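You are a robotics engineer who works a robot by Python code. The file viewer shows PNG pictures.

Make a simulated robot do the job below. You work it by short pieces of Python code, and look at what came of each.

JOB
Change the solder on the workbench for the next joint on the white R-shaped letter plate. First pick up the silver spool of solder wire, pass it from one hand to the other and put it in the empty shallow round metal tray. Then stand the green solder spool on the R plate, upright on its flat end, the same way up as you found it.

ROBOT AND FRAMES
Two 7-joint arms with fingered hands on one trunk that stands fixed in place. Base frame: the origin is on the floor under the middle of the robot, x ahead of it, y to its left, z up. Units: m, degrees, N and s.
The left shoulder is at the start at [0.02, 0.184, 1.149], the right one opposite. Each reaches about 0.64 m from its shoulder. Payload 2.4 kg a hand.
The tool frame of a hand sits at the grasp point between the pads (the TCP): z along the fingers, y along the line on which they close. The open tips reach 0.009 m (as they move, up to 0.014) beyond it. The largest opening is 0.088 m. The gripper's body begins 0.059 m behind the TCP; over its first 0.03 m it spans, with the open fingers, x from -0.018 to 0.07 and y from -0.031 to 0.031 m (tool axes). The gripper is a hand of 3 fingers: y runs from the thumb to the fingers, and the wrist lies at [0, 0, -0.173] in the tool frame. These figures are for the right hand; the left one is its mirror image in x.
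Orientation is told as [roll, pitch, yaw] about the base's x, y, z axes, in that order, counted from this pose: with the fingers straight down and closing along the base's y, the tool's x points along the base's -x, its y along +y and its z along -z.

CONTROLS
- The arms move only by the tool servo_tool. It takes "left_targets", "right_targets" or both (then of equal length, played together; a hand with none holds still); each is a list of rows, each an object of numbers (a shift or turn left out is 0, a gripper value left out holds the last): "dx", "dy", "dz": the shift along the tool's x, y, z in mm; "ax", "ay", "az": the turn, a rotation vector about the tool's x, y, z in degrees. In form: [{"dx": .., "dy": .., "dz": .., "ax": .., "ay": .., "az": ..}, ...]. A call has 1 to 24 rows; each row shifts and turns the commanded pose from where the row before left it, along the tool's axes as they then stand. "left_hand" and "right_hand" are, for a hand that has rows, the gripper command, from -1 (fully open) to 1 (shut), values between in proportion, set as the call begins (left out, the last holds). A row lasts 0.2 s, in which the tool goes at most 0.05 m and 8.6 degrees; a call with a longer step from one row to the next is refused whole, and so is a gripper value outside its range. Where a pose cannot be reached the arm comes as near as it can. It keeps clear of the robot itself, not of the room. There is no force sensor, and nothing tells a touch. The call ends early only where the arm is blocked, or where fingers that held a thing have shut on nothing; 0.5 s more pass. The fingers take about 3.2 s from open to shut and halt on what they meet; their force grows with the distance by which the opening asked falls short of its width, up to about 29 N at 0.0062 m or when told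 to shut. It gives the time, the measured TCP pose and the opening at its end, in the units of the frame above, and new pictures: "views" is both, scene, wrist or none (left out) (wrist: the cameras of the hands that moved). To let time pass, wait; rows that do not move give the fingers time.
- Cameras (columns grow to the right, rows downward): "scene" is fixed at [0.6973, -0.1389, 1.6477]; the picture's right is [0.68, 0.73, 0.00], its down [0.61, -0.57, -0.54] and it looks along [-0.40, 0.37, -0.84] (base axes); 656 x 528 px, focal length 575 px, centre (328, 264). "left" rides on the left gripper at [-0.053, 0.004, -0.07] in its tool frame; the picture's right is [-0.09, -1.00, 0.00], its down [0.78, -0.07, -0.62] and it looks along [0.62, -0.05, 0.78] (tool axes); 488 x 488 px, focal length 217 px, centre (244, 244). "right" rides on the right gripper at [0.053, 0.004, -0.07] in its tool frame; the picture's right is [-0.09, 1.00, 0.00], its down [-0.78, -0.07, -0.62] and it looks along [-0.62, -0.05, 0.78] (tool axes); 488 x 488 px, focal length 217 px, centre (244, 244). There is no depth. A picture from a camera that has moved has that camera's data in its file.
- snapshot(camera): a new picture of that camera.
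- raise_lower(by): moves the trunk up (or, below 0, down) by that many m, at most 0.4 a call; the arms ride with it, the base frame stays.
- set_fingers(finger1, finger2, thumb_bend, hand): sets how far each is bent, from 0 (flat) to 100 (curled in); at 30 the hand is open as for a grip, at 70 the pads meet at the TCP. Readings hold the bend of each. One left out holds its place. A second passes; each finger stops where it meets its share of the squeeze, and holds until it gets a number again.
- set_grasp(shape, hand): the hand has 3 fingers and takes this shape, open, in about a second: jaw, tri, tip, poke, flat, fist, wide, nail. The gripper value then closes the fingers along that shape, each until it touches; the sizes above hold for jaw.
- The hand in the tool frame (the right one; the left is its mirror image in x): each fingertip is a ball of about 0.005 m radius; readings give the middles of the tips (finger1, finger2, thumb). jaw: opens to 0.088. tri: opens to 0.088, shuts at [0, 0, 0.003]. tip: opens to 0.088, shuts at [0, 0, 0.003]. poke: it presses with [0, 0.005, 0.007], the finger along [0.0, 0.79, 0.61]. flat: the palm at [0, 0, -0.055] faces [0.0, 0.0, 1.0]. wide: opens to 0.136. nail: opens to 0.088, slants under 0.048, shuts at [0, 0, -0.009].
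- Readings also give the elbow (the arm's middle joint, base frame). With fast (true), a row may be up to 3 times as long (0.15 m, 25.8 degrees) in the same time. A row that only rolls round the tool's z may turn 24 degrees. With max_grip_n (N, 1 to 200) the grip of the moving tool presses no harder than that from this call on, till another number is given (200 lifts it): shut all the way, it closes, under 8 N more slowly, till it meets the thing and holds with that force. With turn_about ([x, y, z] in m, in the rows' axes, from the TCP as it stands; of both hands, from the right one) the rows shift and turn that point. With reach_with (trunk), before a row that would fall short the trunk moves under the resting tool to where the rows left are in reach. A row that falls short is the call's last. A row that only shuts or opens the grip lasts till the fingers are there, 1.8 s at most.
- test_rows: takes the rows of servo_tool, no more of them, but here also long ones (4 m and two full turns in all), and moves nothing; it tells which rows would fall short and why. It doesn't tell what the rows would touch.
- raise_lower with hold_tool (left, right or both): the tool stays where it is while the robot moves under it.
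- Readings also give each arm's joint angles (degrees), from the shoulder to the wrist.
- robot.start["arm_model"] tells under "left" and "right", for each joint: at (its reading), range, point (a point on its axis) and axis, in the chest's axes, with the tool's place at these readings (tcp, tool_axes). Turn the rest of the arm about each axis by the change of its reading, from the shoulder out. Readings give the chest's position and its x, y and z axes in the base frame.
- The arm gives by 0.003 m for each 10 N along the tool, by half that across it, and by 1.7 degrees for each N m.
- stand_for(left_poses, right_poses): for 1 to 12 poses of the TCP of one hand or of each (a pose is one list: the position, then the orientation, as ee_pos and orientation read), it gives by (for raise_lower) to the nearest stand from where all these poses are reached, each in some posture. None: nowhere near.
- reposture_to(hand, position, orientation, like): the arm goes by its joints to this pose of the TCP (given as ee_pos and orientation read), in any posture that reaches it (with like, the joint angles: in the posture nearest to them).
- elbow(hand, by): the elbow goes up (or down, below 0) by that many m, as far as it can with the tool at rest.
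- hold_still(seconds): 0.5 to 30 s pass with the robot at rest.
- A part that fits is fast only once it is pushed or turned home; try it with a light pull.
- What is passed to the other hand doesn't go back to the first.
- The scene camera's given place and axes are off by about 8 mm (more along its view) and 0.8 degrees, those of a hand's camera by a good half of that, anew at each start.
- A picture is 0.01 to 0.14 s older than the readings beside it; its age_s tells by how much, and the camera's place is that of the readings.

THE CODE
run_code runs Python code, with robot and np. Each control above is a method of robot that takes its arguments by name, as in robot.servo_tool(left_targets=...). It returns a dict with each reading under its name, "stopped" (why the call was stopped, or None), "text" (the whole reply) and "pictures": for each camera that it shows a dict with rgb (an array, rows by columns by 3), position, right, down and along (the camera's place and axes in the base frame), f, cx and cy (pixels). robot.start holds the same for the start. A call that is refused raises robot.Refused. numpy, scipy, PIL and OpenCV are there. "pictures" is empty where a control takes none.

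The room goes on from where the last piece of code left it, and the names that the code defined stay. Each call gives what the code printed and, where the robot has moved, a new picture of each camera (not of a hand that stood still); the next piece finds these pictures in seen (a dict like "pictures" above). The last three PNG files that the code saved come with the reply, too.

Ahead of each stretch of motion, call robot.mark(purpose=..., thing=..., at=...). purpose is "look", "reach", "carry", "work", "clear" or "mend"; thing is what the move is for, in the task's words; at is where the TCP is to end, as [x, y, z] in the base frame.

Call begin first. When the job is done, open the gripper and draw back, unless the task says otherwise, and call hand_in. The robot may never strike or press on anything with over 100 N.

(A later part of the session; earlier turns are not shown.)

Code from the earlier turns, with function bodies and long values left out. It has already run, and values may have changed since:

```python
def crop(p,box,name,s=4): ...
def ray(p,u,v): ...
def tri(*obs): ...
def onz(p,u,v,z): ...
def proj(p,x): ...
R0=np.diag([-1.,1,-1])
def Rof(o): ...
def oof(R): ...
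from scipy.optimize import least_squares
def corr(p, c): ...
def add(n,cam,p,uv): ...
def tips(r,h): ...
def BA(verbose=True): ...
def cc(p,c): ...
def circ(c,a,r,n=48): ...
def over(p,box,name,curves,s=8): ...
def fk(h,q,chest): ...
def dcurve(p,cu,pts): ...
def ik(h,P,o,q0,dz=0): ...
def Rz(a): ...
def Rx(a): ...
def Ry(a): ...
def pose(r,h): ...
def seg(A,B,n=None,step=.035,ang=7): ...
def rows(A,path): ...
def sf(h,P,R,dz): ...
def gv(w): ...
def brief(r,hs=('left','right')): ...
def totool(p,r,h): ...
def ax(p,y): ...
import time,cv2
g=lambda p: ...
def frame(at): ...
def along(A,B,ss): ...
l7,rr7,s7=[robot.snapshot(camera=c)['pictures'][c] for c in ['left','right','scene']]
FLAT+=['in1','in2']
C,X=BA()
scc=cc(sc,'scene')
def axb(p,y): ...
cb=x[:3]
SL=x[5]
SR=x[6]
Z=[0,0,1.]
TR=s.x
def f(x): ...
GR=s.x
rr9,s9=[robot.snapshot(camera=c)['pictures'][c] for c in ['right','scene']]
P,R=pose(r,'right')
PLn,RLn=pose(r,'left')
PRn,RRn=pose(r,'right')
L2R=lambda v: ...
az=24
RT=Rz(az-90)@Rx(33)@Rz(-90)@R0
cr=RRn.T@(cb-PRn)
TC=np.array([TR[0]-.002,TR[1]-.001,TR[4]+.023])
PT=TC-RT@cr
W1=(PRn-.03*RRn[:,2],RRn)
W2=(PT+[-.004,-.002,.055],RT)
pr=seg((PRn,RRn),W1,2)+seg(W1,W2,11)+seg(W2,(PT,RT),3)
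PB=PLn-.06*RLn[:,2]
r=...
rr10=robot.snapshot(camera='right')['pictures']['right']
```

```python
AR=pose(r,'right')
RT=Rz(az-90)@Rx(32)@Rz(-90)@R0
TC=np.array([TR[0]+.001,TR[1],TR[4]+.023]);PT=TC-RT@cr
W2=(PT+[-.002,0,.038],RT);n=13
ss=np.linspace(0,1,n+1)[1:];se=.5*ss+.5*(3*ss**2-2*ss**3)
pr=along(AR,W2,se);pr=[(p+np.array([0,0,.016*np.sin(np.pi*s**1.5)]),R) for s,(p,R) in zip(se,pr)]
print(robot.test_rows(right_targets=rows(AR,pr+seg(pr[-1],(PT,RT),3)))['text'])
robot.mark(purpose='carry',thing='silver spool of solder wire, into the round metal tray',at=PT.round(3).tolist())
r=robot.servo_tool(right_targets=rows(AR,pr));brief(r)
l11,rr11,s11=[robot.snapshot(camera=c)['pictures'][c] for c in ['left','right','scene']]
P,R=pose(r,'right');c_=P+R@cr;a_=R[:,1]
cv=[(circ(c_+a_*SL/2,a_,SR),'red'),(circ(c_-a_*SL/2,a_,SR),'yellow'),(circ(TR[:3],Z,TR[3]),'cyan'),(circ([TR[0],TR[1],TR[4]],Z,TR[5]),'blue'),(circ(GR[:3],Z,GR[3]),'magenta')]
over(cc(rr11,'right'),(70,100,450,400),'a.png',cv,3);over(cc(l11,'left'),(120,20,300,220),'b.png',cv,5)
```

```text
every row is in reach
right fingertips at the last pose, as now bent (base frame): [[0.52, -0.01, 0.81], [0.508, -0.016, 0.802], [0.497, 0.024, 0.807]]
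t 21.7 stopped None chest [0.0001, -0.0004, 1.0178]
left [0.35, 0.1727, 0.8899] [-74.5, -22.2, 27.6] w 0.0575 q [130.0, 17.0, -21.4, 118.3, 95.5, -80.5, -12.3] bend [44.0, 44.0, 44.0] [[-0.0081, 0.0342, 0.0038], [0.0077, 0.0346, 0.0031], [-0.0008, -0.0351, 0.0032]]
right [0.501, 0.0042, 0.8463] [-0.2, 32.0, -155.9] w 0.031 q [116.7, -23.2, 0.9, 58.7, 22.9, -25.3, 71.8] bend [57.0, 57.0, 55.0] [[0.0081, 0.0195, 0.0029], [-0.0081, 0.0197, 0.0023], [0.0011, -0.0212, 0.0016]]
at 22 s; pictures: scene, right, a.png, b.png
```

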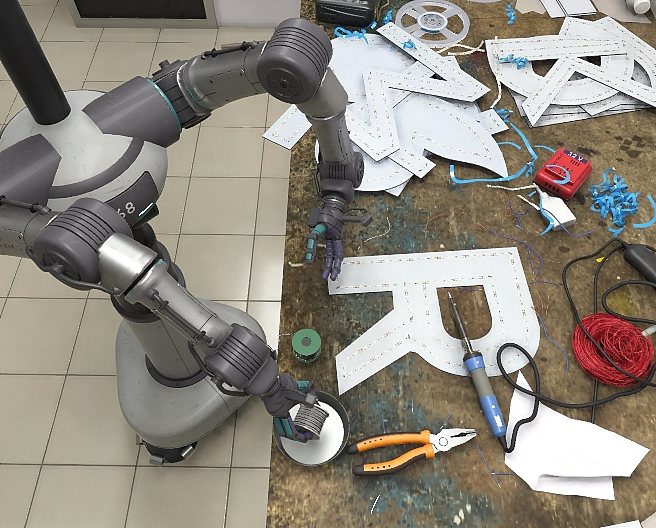

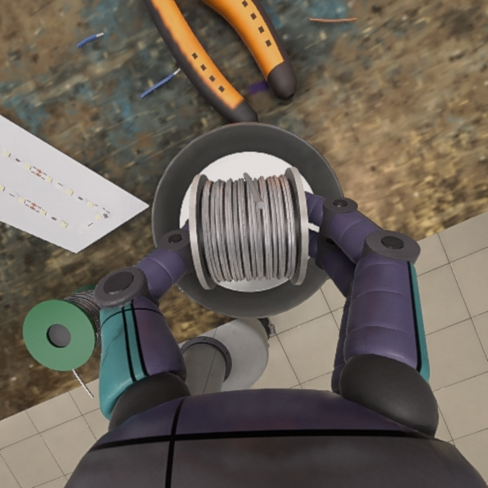

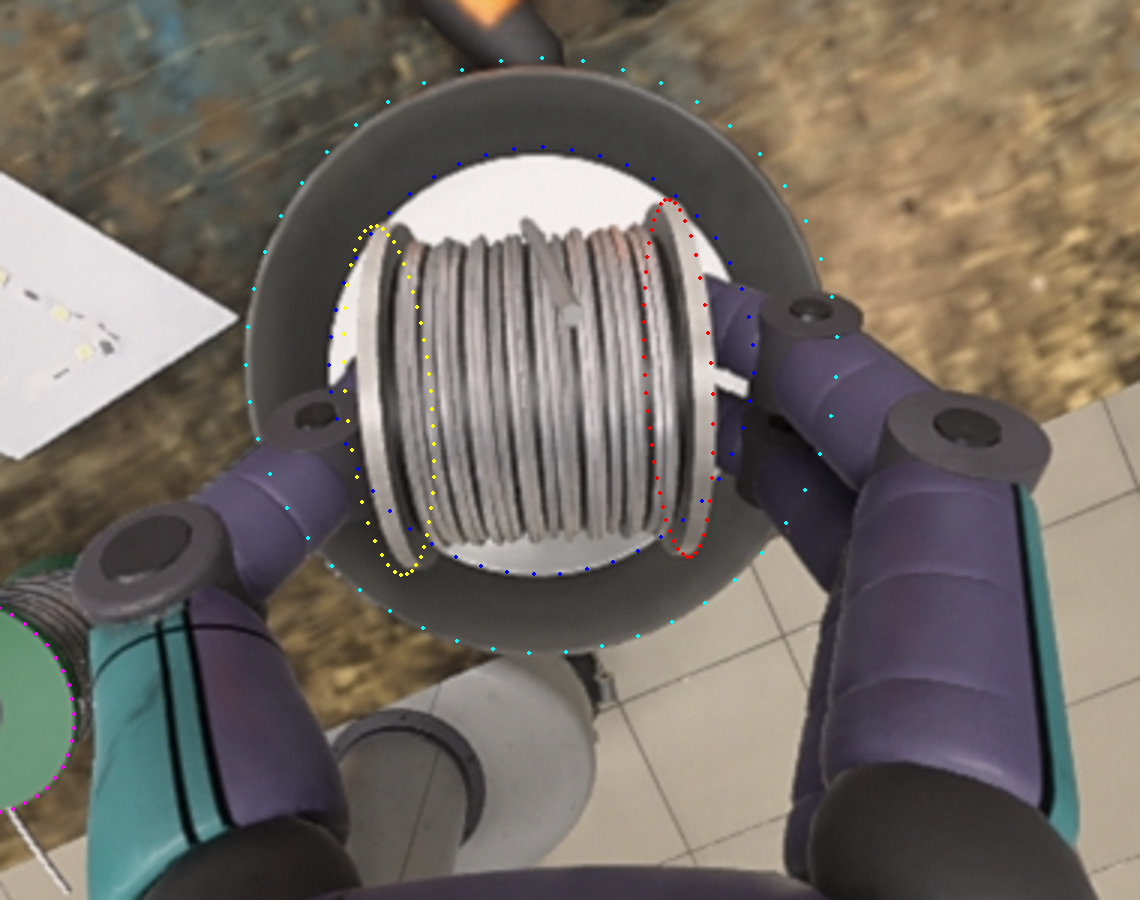

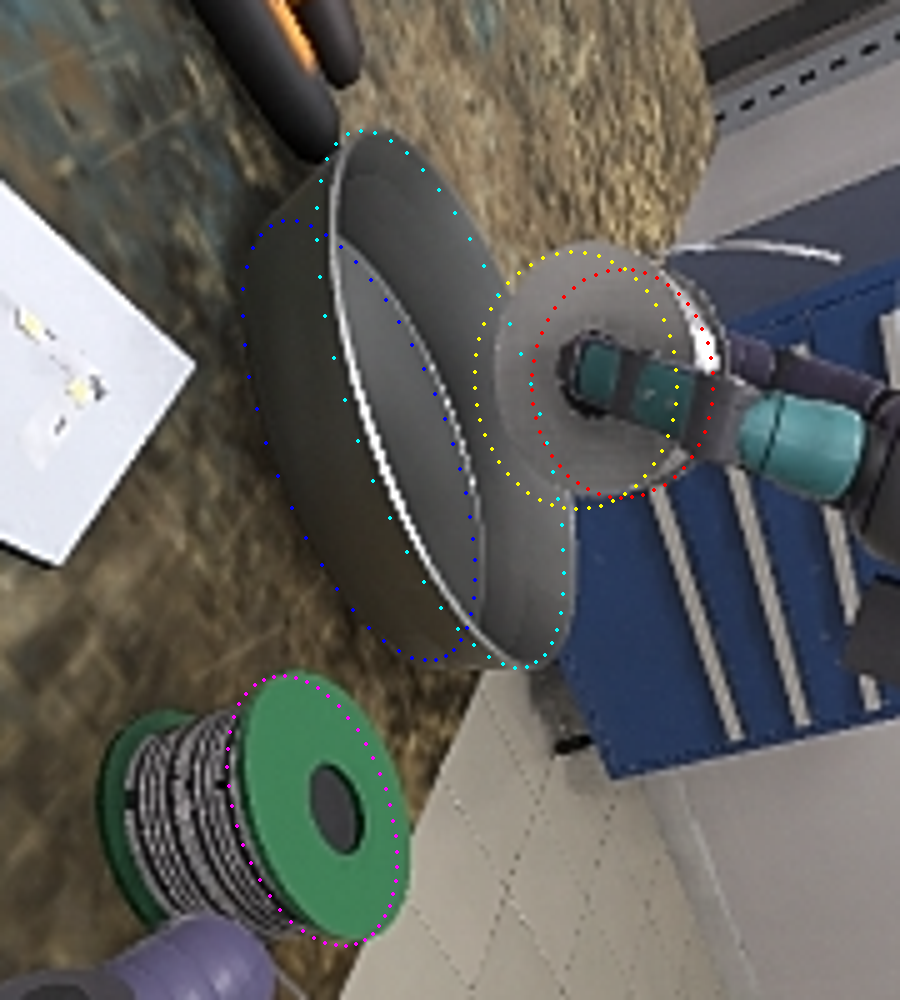

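```python
AR=pose(r,'right');B=(np.array([.5015,.0056,AR[0][2]-.038]),AR[1])
pr=along(AR,B,[.35,.68,.9,1])
t=robot.test_rows(right_targets=rows(AR,pr))['text'];print(t)
if t.startswith('every'):
    r=robot.servo_tool(right_targets=rows(AR,pr));brief(r,['right'])
l12,rr12,s12=[robot.snapshot(camera=c)['pictures'][c] for c in ['left','right','scene']]
print('shift',cv2.phaseCorrelate(g(rr11)[165:290,190:310],g(rr12)[165:290,190:310]))
P,R=pose(r,'right');c_=P+R@cr;a_=R[:,1];print(c_)
cv=[(circ(c_+a_*SL/2,a_,SR),'red'),(circ(c_-a_*SL/2,a_,SR),'yellow'),(circ(TR[:3],Z,TR[3]),'cyan'),(circ([TR[0],TR[1],TR[4]],Z,TR[5]),'blue'),(circ(GR[:3],Z,GR[3]),'magenta')]
over(cc(rr12,'right'),(70,70,450,400),'a.png',cv,3);over(cc(l12,'left'),(120,20,300,220),'b.png',cv,5)
```

```text
every row is in reach
right fingertips at the last pose, as now bent (base frame): [[0.519, -0.009, 0.811], [0.506, -0.015, 0.802], [0.495, 0.025, 0.807]]
t 22.9 stopped None chest [-0.0, -0.0004, 1.018]
right [0.5014, 0.0063, 0.809] [-0.2, 32.0, -155.9] w 0.031 q [109.6, -21.6, 3.2, 55.4, 13.9, -21.3, 76.9] bend [57.0, 57.0, 55.0] [[0.0081, 0.0195, 0.0029], [-0.0081, 0.0197, 0.0023], [0.0011, -0.0212, 0.0016]]
shift ((-0.22125387471630376, 0.37359680768211945), 0.4843799448649089)
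[0.50101174 0.00743508 0.80481054]
at 23 s; pictures: scene, right, a.png, b.png
```

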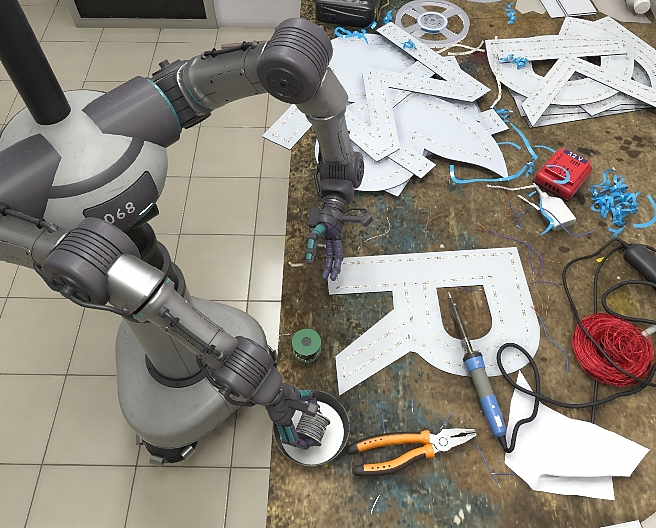

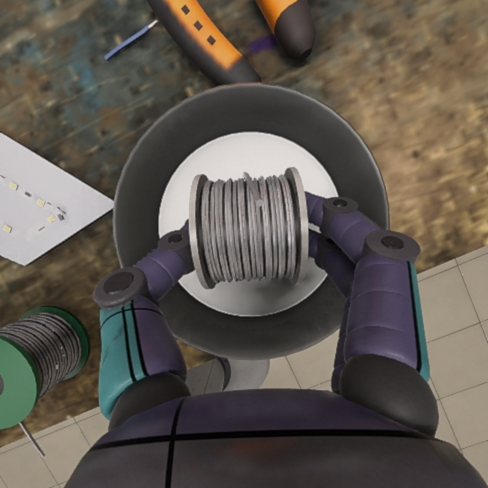

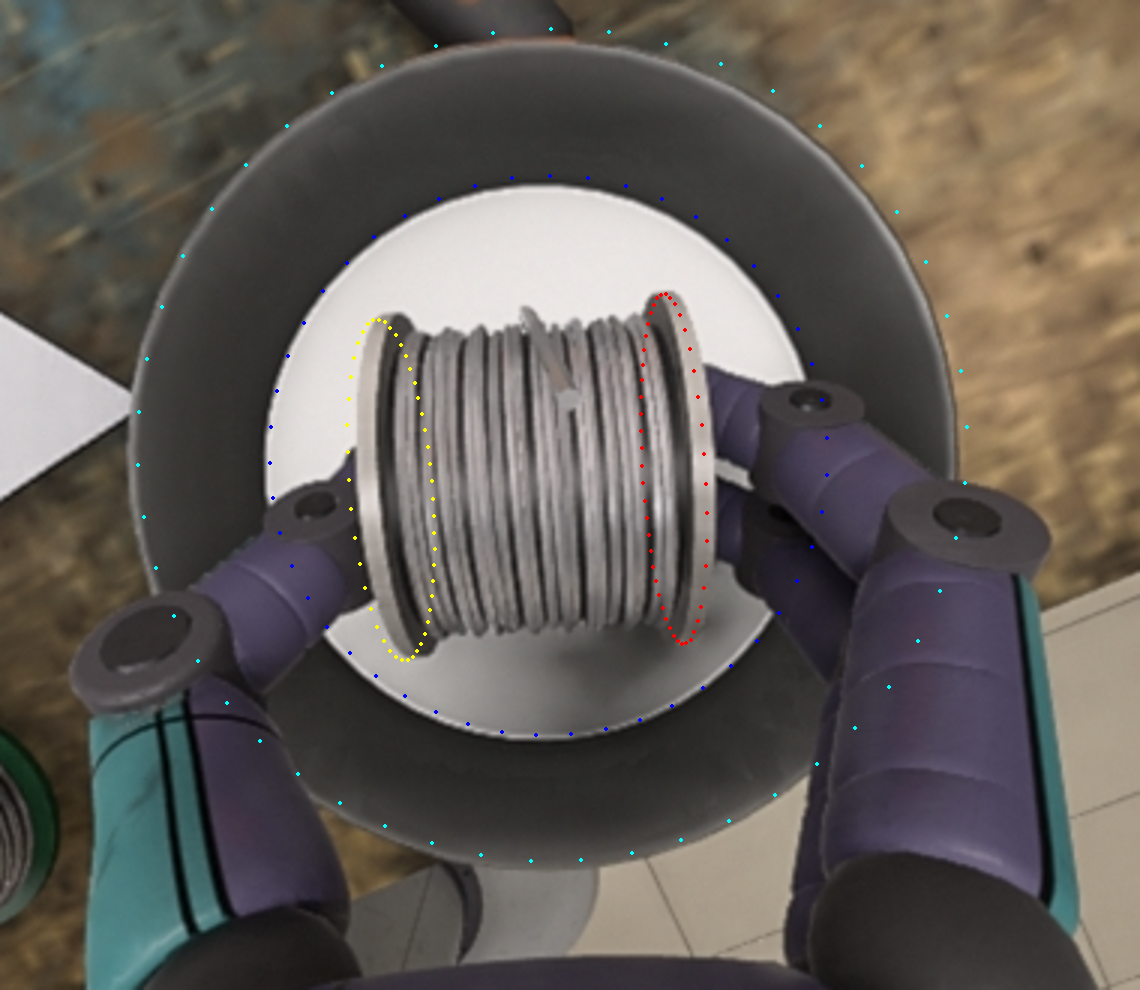

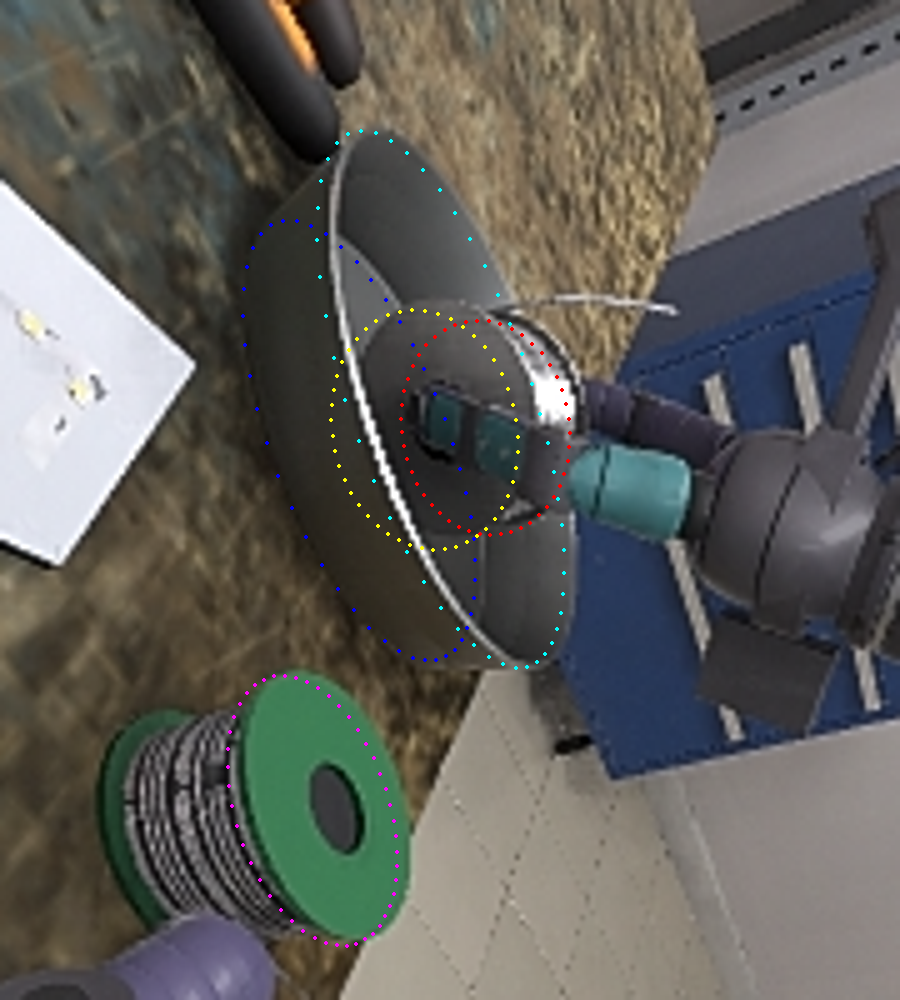

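```python
PE=np.array([.40,-.14,.93])
robot.mark(purpose='clear',thing='silver spool of solder wire, in the tray',at=PE.tolist())
r=robot.servo_tool(right_targets=[{}],right_hand=gv(.052));brief(r,['right'])
print('green tail',tri((cc(rr7,'right'),219,305),(cc(rr11,'right'),93,397)))
print('green top',tri((cc(rr7,'right'),269,271.4),(cc(rr11,'right'),58.5,336),(cc(l11,'left'),120+336/5,20+808/5),(scc,306.3,341.5)))
AR=pose(r,'right');AL=pose(r,'left')
U=(AR[0]+[-.014,-.007,.055],AR[1])
pr=along(AR,U,[.22,.58,1])+seg(U,(PE,Rz(-12)@AR[1]),7);pr+=[pr[-1]]*4
G1=(np.array([.3984,.0945,.855]),Rof([0,0,0]))
ss=np.linspace(0,1,13)[1:]
pl=[AL]*2+[(p+np.array([0,0,.008*np.sin(np.pi*s)]),R) for s,(p,R) in zip(ss,along(AL,G1,ss))]
print(robot.test_rows(left_targets=rows(AL,pl+seg(G1,(np.array([.3984,.0932,.80]),G1[1]),2)),right_targets=rows(AR,pr+[pr[-1]]*2))['text'])
```

```text
t 24.3 stopped None chest [-0.0, -0.0004, 1.018]
right [0.5014, 0.006, 0.8093] [-0.2, 32.0, -155.9] w 0.0509 q [109.7, -21.6, 3.2, 55.4, 14.0, -21.4, 76.9] bend [47.0, 47.0, 47.0] [[0.0084, 0.0303, 0.0039], [-0.0079, 0.0309, 0.0031], [-0.0007, -0.0319, 0.0027]]
green tail (array([0.3531, 0.0679, 0.7982]), [0.0003, 0.0003])
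green top (array([0.3991, 0.0925, 0.8125]), [0.0006, 0.0011, 0.0008, 0.0007])
every row is in reach
left fingertips at the last pose, as now bent (base frame): [[0.405, 0.126, 0.798], [0.389, 0.126, 0.798], [0.397, 0.057, 0.798]]
right fingertips at the last pose, as now bent (base frame): [[0.415, -0.168, 0.93], [0.402, -0.171, 0.923], [0.395, -0.108, 0.928]]
at 24 s; pictures: scene, right
```

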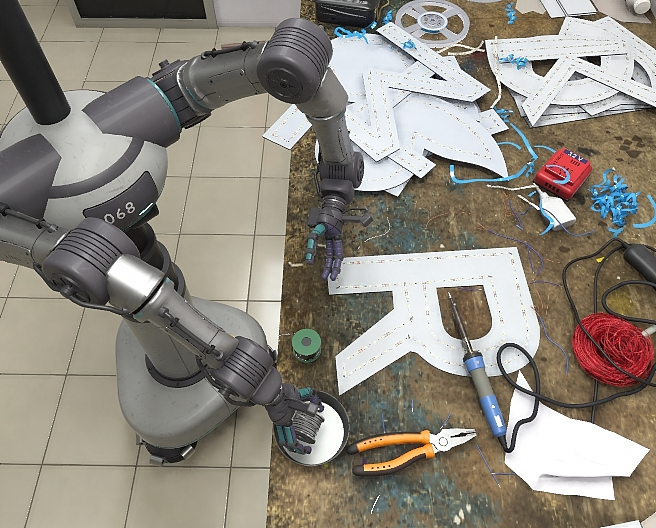

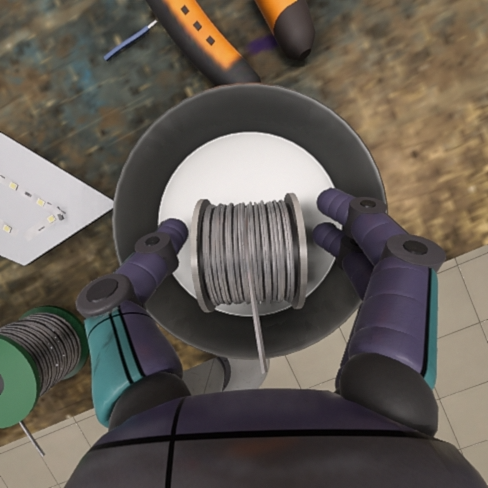

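```python
r=robot.servo_tool(right_targets=rows(AR,pr[:3]));brief(r,['right'])
robot.mark(purpose='reach',thing='green solder spool',at=[.3986,.093,.80])
AR=pose(r,'right');AL=pose(r,'left')
pr=seg(AR,(PE,Rz(-12)@AR[1]),8);pr+=[pr[-1]]*4
pl=[(p+np.array([0,0,.008*np.sin(np.pi*s)]),R) for s,(p,R) in zip(ss,along(AL,G1,ss))]
r=robot.servo_tool(left_targets=rows(AL,pl),right_targets=rows(AR,pr),left_hand=gv(.068),right_hand=-1);brief(r)
l13,s13=[robot.snapshot(camera=c)['pictures'][c] for c in ['left','scene']];r13=r
cv=[(circ(GR[:3],Z,GR[3]),'magenta'),(circ([GR[0],GR[1],GR[4]],Z,GR[3]),'yellow'),(X['leg1'],'red'),(X['foot2'],'red')]
over(cc(l13,'left'),(150,90,350,260),'a.png',cv,5);crop(s13,(250,250,400,480),'b.png',4)
```

```text
t 25.4 stopped None chest [0.0001, -0.0004, 1.018]
right [0.4877, -0.0004, 0.865] [-0.2, 32.0, -156.0] w 0.051 q [123.6, -20.1, 7.5, 67.8, 15.3, -22.2, 75.6] bend [46.0, 47.0, 47.0] [[0.0084, 0.0303, 0.0039], [-0.0079, 0.0309, 0.0031], [-0.0007, -0.0319, 0.0027]]
t 28.4 stopped None chest [0.0009, 0.0007, 1.0193]
left [0.3971, 0.093, 0.8558] [-0.3, 0.0, -0.1] w 0.0667 q [130.1, -23.6, -8.5, 79.3, 27.6, -53.5, 85.5] bend [39.0, 39.0, 40.0] [[-0.0086, 0.039, 0.0024], [0.0086, 0.0391, 0.0041], [0.0, -0.0397, 0.0028]]
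right [0.4004, -0.1412, 0.9288] [-0.2, 32.1, -168.2] w 0.0876 q [154.7, -0.9, 5.4, 113.4, 14.4, -9.7, 69.3] bend [29.0, 30.0, 31.0] [[0.0077, 0.0505, 0.0044], [-0.0082, 0.0487, 0.004], [0.0004, -0.0504, 0.0023]]
at 28 s; pictures: scene, right, left, a.png, b.png
```

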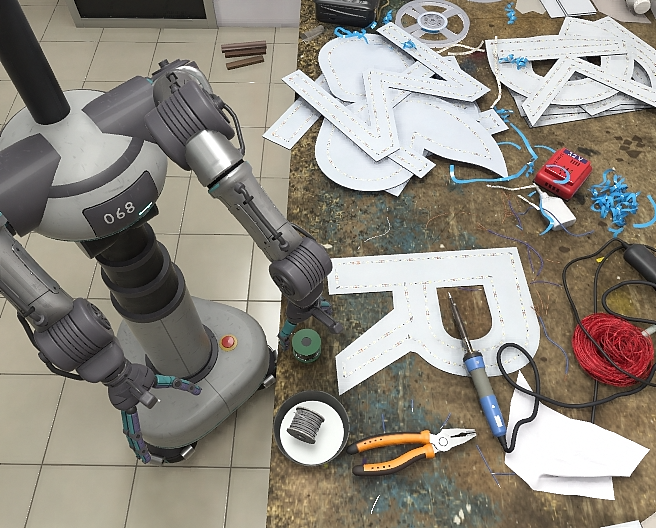

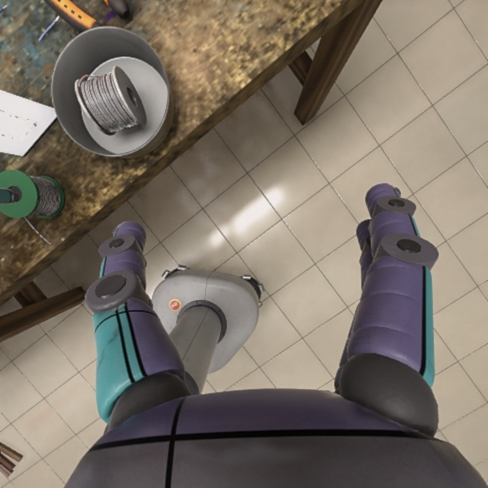

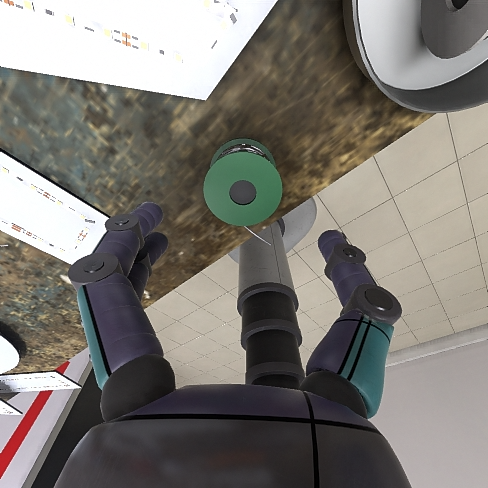

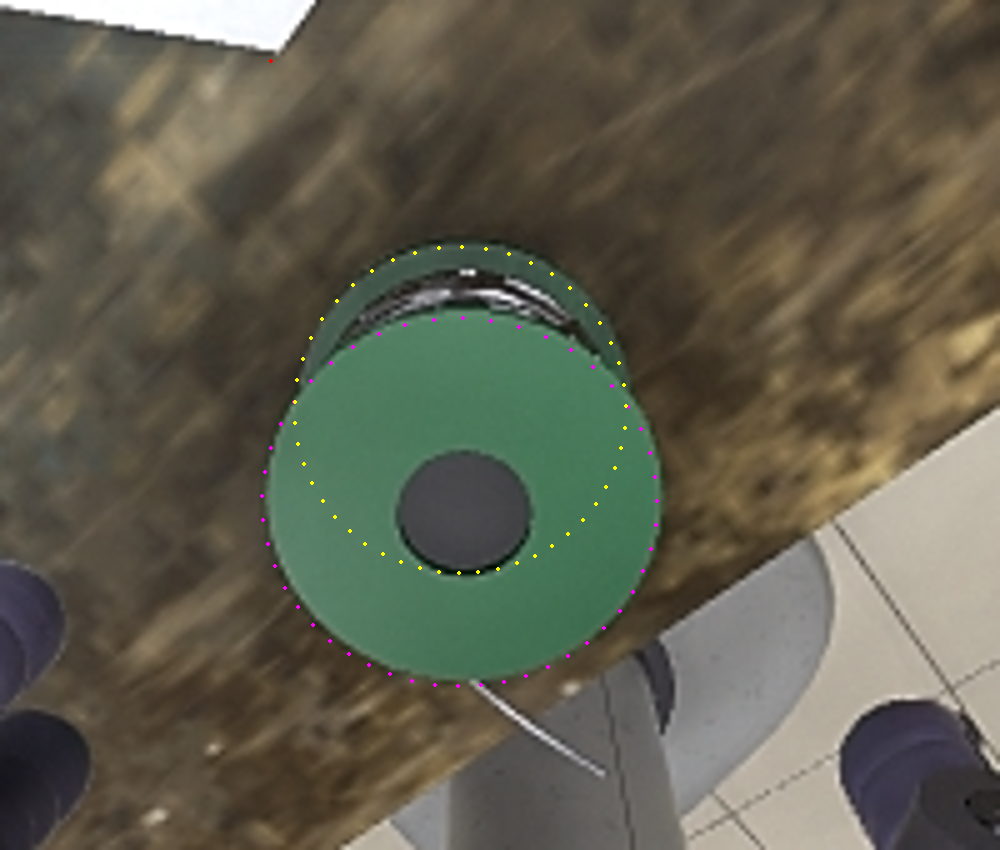

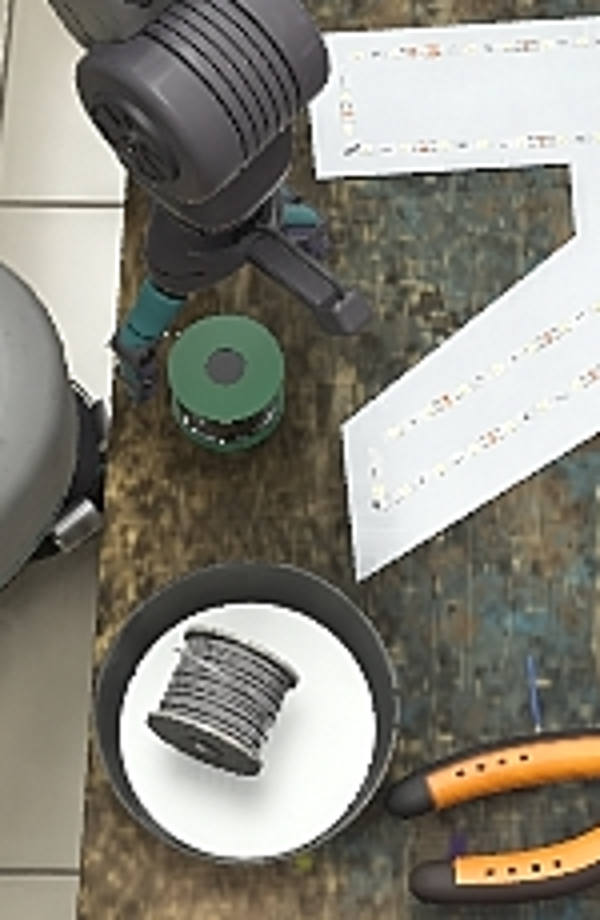

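```python
AL=pose(r,'left');G=(np.array([.3992,.0928,.8012]),Rof([0,0,0]))
r=robot.servo_tool(left_targets=rows(AL,along(AL,G,[.3,.65,.9,1])));brief(r,['left'])
e=G[0]-np.array(r['left_ee_pos']);print(e)
if abs(e[0])<.002 and abs(e[1])<.003 and abs(e[2])<.003:
    r=robot.servo_tool(left_targets=[{}],left_hand=1,max_grip_n=12);brief(r,['left'])
l14,rr14=[robot.snapshot(camera=c)['pictures'][c] for c in ['left','right']];r14=r
crop(l14,(70,150,420,400),'a.png',3);crop(rr14,(0,130,120,260),'b.png',6)
```

```text
t 30.4 stopped stopped in row 4 (left hand): the arm was blocked; the commanded pose is now the measured one chest [-0.0001, 0.0004, 1.018]
left [0.4011, 0.0942, 0.8178] [3.5, -1.0, 0.4] w 0.0696 q [124.2, -20.7, -2.6, 76.9, 13.9, -46.6, 96.6] bend [39.0, 39.0, 39.0] [[-0.0081, 0.0386, 0.0035], [0.0086, 0.0391, 0.0041], [0.0004, -0.0397, 0.0028]]
[-0.0019 -0.0014 -0.0166]
at 30 s; pictures: scene, left, a.png, b.png
```

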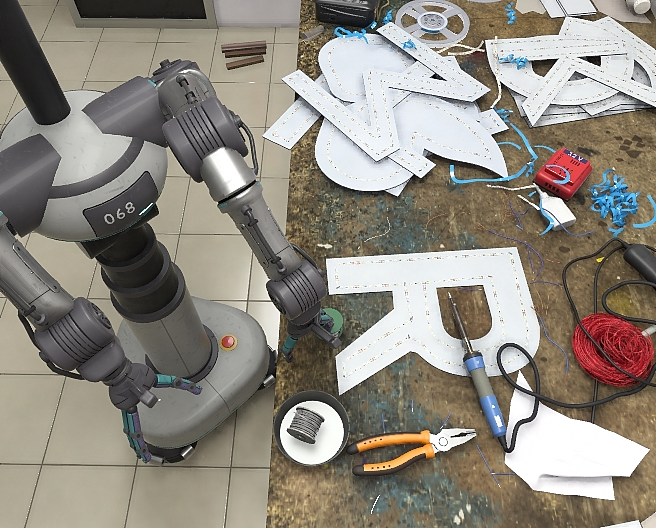

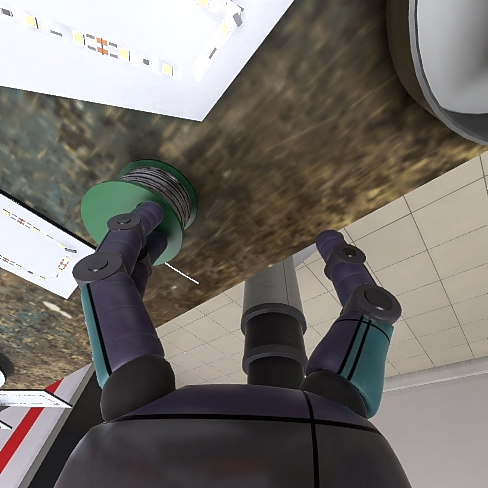

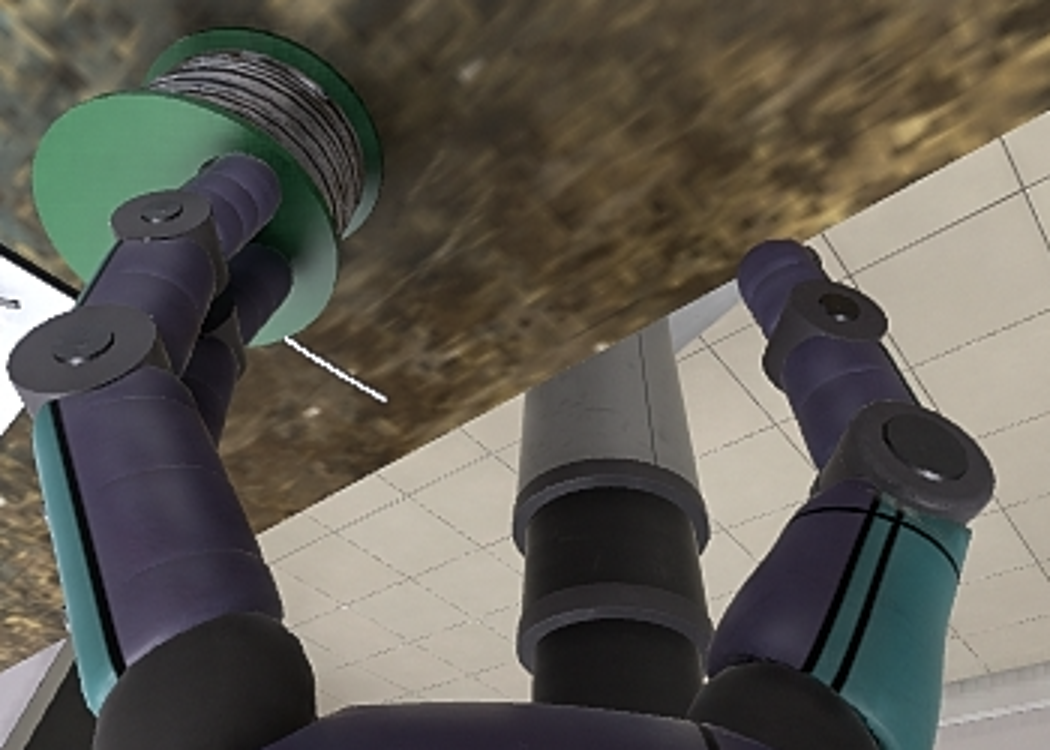

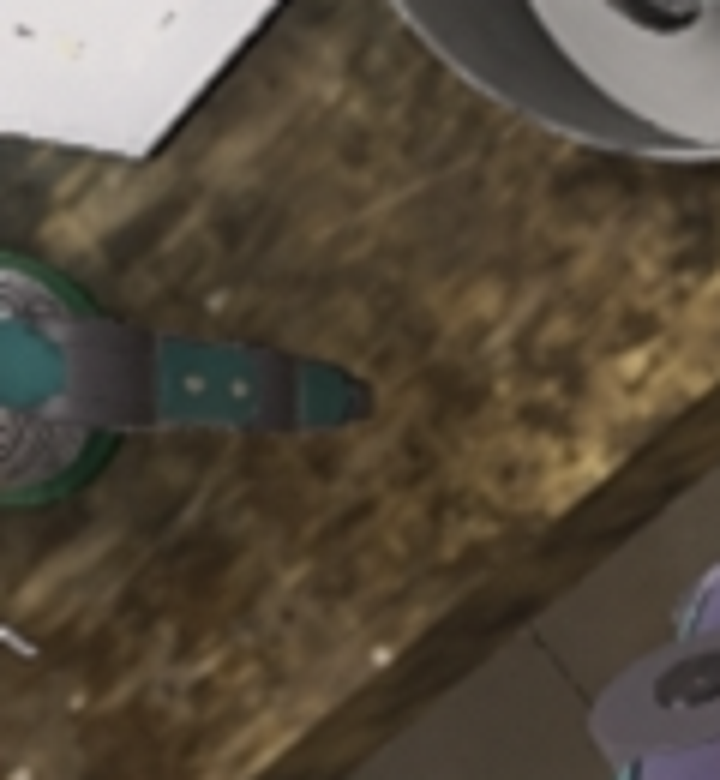

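```python
l14c=cc(l14,'left');s14=robot.snapshot(camera='scene')['pictures']['scene']
tp=np.array([(33,185),(55,120),(135,91),(230,115),(300,170),(338,260),(320,315),(280,340),(60,268)])/3+[70,150]
bt=np.array([(160,55),(230,28),(300,48),(360,100),(384,165),(365,220)])/3+[70,150]
def f(x):
    A=circ([x[0],x[1],x[2]],Z,.0234,200);B=circ([x[0],x[1],x[2]-.031],Z,.0234,200)
    return np.concatenate([dcurve(l14c,A,tp),dcurve(l14c,B,bt)])
s=least_squares(f,[.40,.14,.811],x_scale=.01);print(s.x.round(4),s.fun.round(1));G2=s.x
over(cc(s14,'scene'),(270,260,400,400),'a.png',[(circ(G2,Z,.0234),'red'),(np.array([X[k] for k in FLAT]),'blue')],7)
```

```text
[0.3962 0.1456 0.8114] [0.9 0.3 0.5 0.9 0.7 0.2 0.2 0.6 2.3 0.2 0.4 0.7 0.1 0.3 0.1]
at 30 s; pictures: a.png
```

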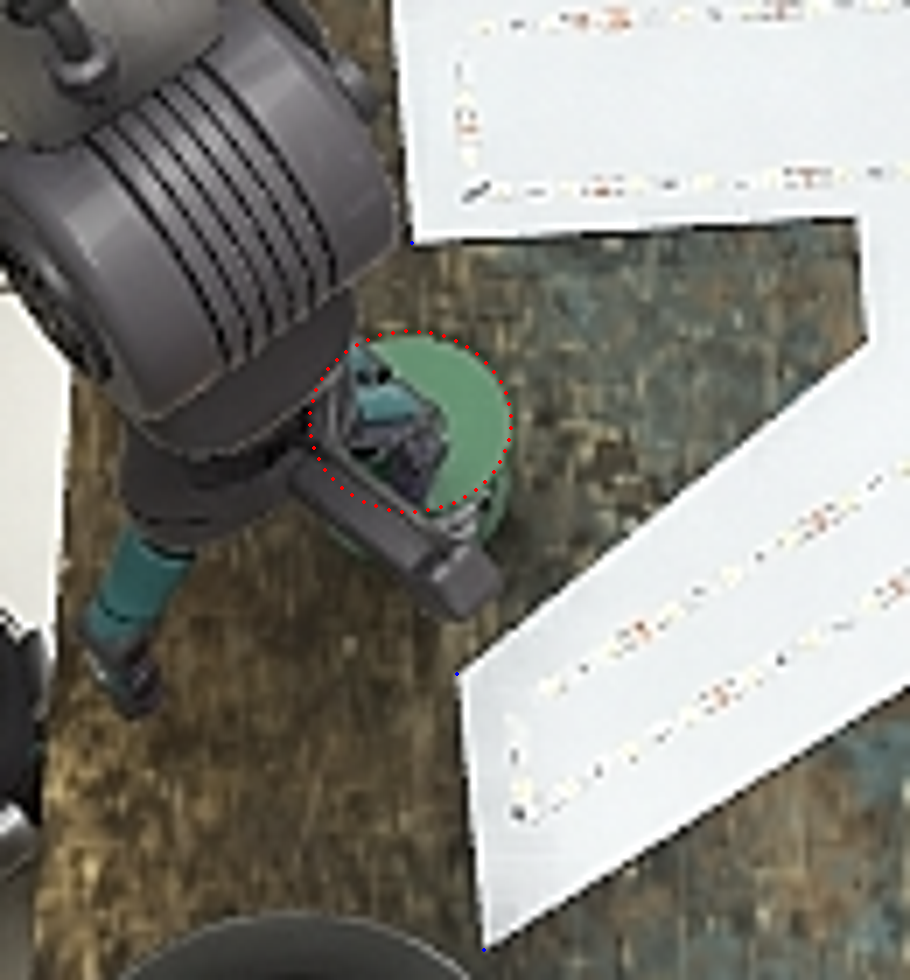

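```python
robot.mark(purpose='mend',thing='green solder spool',at=[.396,.146,.801])
AL=pose(r,'left');Rv=Rof([0,0,0])
pl=[(AL[0]+[0,0,.012],AL[1]),(AL[0]+[0,.005,.024],Rof([1.5,-.5,0])),(np.array([.398,.122,.846]),Rv),(np.array([.3962,.1456,.838]),Rv)]
r=robot.servo_tool(left_targets=rows(AL,pl));brief(r,['left'])
l15,s15=[robot.snapshot(camera=c)['pictures'][c] for c in ['left','scene']];r15=r
cv=[(circ(G2,Z,.0234),'magenta'),(circ(G2-[0,0,.031],Z,.0234),'yellow'),(X['leg1'],'red'),(X['foot2'],'red')]
over(cc(l15,'left'),(110,90,380,290),'a.png',cv,4)
```

```text
t 31.7 stopped None chest [0.0003, 0.0003, 1.0179]
left [0.3964, 0.1459, 0.838] [-0.8, 0.0, 0.0] w 0.0656 q [129.1, -5.7, 1.7, 83.6, 4.5, -45.4, 92.3] bend [40.0, 40.0, 40.0] [[-0.0085, 0.0391, 0.0032], [0.0081, 0.0385, 0.003], [0.0004, -0.0397, 0.0028]]
at 32 s; pictures: scene, left, a.png
```

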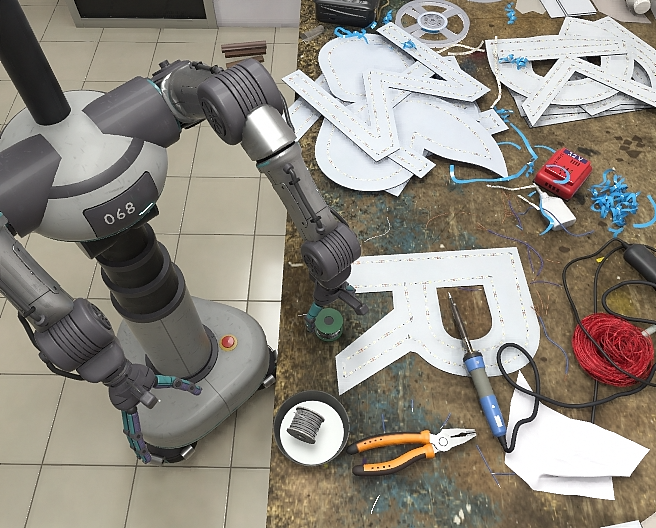

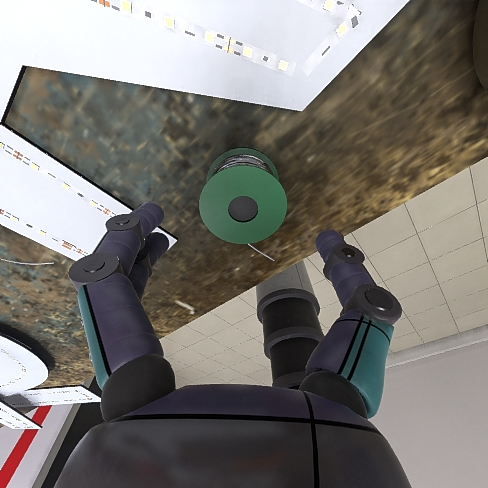

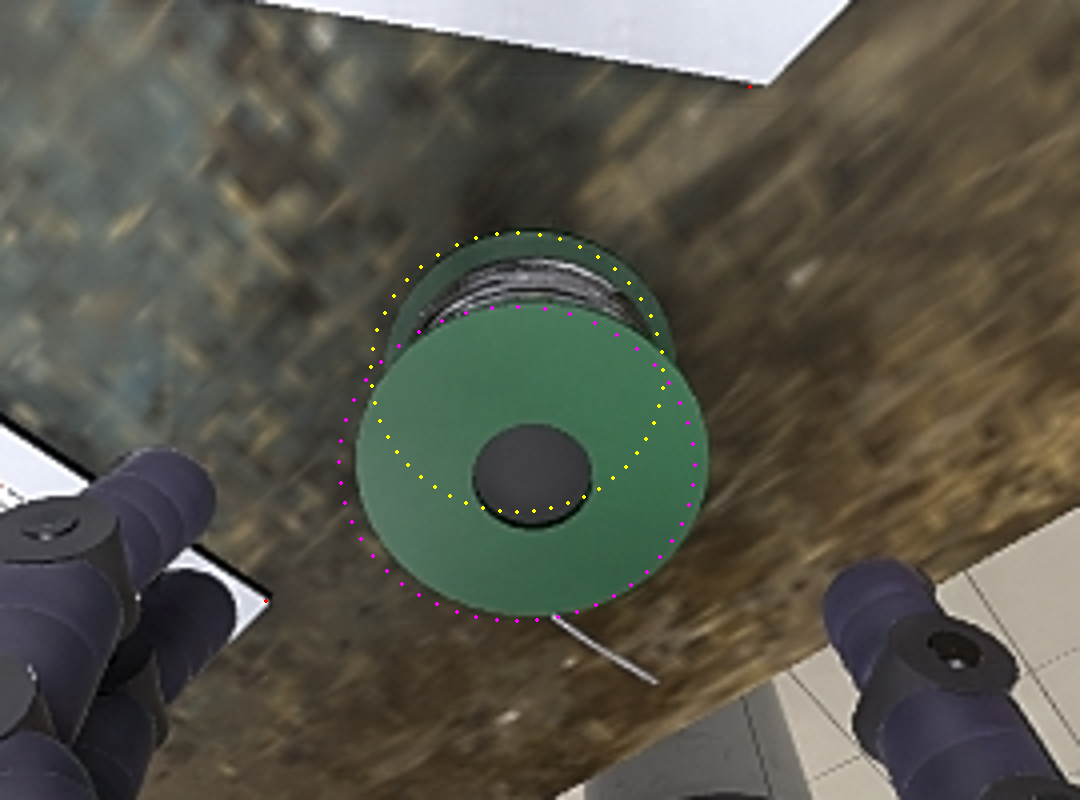

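```python
def greenc(p):
    im=p['rgb'].astype(int);m=(im[...,1]>im[...,0]+25)&(im[...,1]>im[...,2]+14)
    n,lab,st,cen=cv2.connectedComponentsWithStats(m.astype(np.uint8));i=1+np.argmax(st[1:,4]);return cen[i].round(1),st[i,4]
print(greenc(l15),greenc(robot.snapshot(camera='left')['pictures']['left']))
G=(np.array([.397,.1442,.8012]),Rv)
robot.mark(purpose='reach',thing='green solder spool',at=G[0].tolist())
AL=pose(r,'left')
r=robot.servo_tool(left_targets=rows(AL,along(AL,G,[.3,.6,.85,1])));brief(r,['left'])
l16=robot.snapshot(camera='left')['pictures']['left'];gc,ar=greenc(l16);print(gc,ar,proj(cc(l16,'left'),[*r['left_ee_pos'][:2],.811]))
e=G[0]-np.array(r['left_ee_pos']);print(e)
if not r['stopped'] and abs(e[0])<.002 and abs(e[1])<.003 and abs(e[2])<.003 and abs(gc[0]-240)<15:
    r=robot.servo_tool(left_targets=[{}],left_hand=1,max_grip_n=12);brief(r,['left'])
l17,rr17=[robot.snapshot(camera=c)['pictures'][c] for c in ['left','right']];r17=r;print(greenc(l17))
crop(l17,(70,150,420,400),'a.png',3)
```

```text
(array([243. , 203.2]), np.int32(4683)) (array([242.9, 203.2]), np.int32(4687))
t 33.0 stopped None chest [0.0003, 0.0003, 1.0179]
left [0.3981, 0.143, 0.801] [-0.1, 0.1, -0.1] w 0.0657 q [122.8, -7.1, 1.0, 81.8, 4.8, -40.9, 92.9] bend [40.0, 40.0, 40.0] [[-0.0085, 0.0391, 0.0032], [0.0081, 0.0385, 0.003], [0.0004, -0.0397, 0.0028]]
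[246.8 245.5] 5483 [243.59128188 254.2470992 ]
[-0.0011  0.0012  0.0002]
t 35.3 stopped None chest [0.0003, 0.0003, 1.0179]
left [0.3979, 0.1431, 0.8008] [0.0, 0.1, -0.1] w 0.034 q [122.8, -7.2, 1.0, 81.9, 4.7, -40.9, 92.9] bend [55.0, 55.0, 54.0] [[-0.0075, 0.0217, 0.004], [0.0082, 0.0217, 0.003], [0.0004, -0.0237, 0.0019]]
(array([250.9, 245.2]), np.int32(5496))
at 35 s; pictures: scene, left, a.png
```

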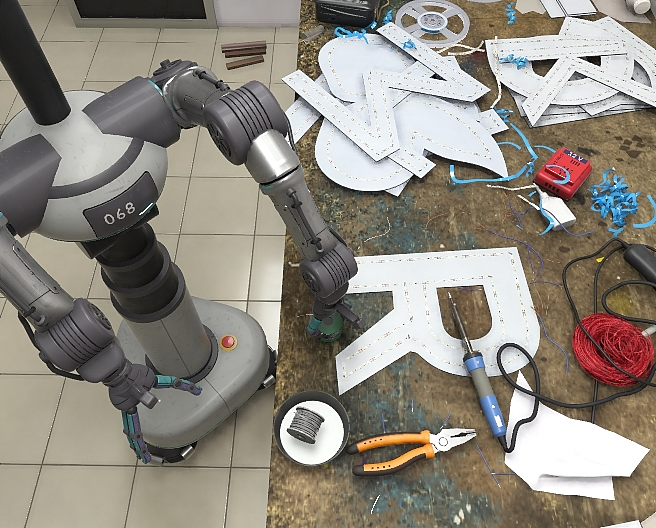

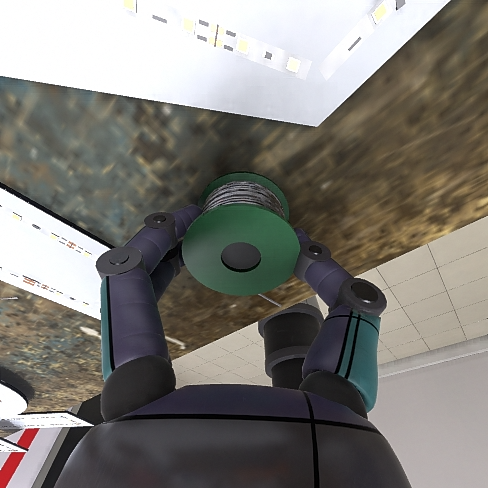

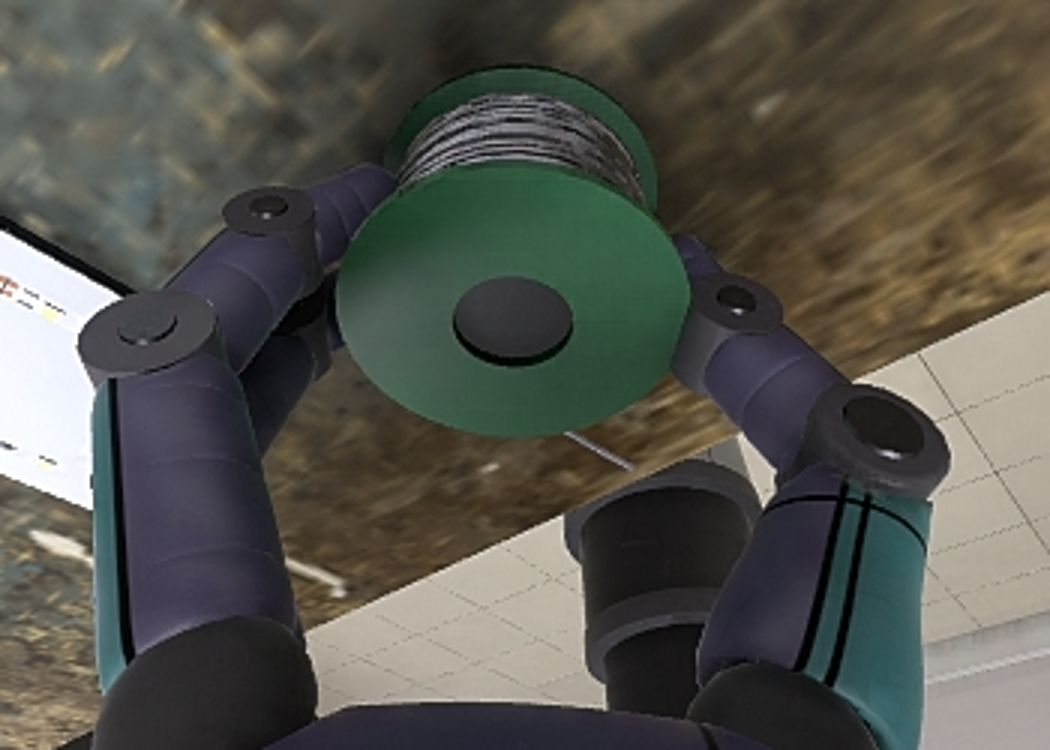

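```python
T=onz(scc,411,273.5,.7816);print(T)
AL=pose(r,'left');PP=np.array([T[0],T[1],AL[0][2]+.002])
robot.mark(purpose='carry',thing='green solder spool, onto the R plate',at=PP.round(3).tolist())
pl=[(AL[0]+(PP-AL[0])*s+[0,0,h],AL[1]) for s,h in [(0,.008),(.03,.022),(.13,.034),(.3,.04),(.5,.042),(.7,.04),(.87,.033),(.97,.023),(1,.014)]]
t=robot.test_rows(left_targets=rows(AL,pl))['text'];print(t)
r=robot.servo_tool(left_targets=rows(AL,pl));brief(r,['left'])
l18,s18=[robot.snapshot(camera=c)['pictures'][c] for c in ['left','scene']];print(greenc(l18))
print('shift',cv2.phaseCorrelate(g(l17)[180:290,205:280],g(l18)[180:290,205:280]))
cv=[(circ([*r['left_ee_pos'][:2],.7816],Z,.0234),'red'),(np.array([X[k] for k in FLAT]),'blue')]
over(cc(l18,'left'),(70,70,420,400),'a.png',cv,3);over(cc(s18,'scene'),(320,200,500,340),'b.png',cv,5)
```

```text
[0.42092847 0.32479908 0.7816    ]
every row is in reach
left fingertips at the last pose, as now bent (base frame): [[0.427, 0.347, 0.813], [0.411, 0.347, 0.814], [0.42, 0.302, 0.815]]
t 37.6 stopped None chest [0.0004, 0.0004, 1.0179]
left [0.42, 0.3245, 0.8168] [-0.1, 0.1, -0.1] w 0.0333 q [116.4, 17.9, -7.6, 60.0, -1.1, -55.1, 71.1] bend [55.0, 55.0, 54.0] [[-0.0079, 0.0214, 0.0034], [0.0072, 0.0213, 0.0037], [0.0004, -0.0237, 0.0019]]
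(array([257.1, 239.5]), np.int32(4476))
shift ((1.012031077311157, -0.2537801617694697), 0.513370544857449)
at 38 s; pictures: scene, left, a.png, b.png
```

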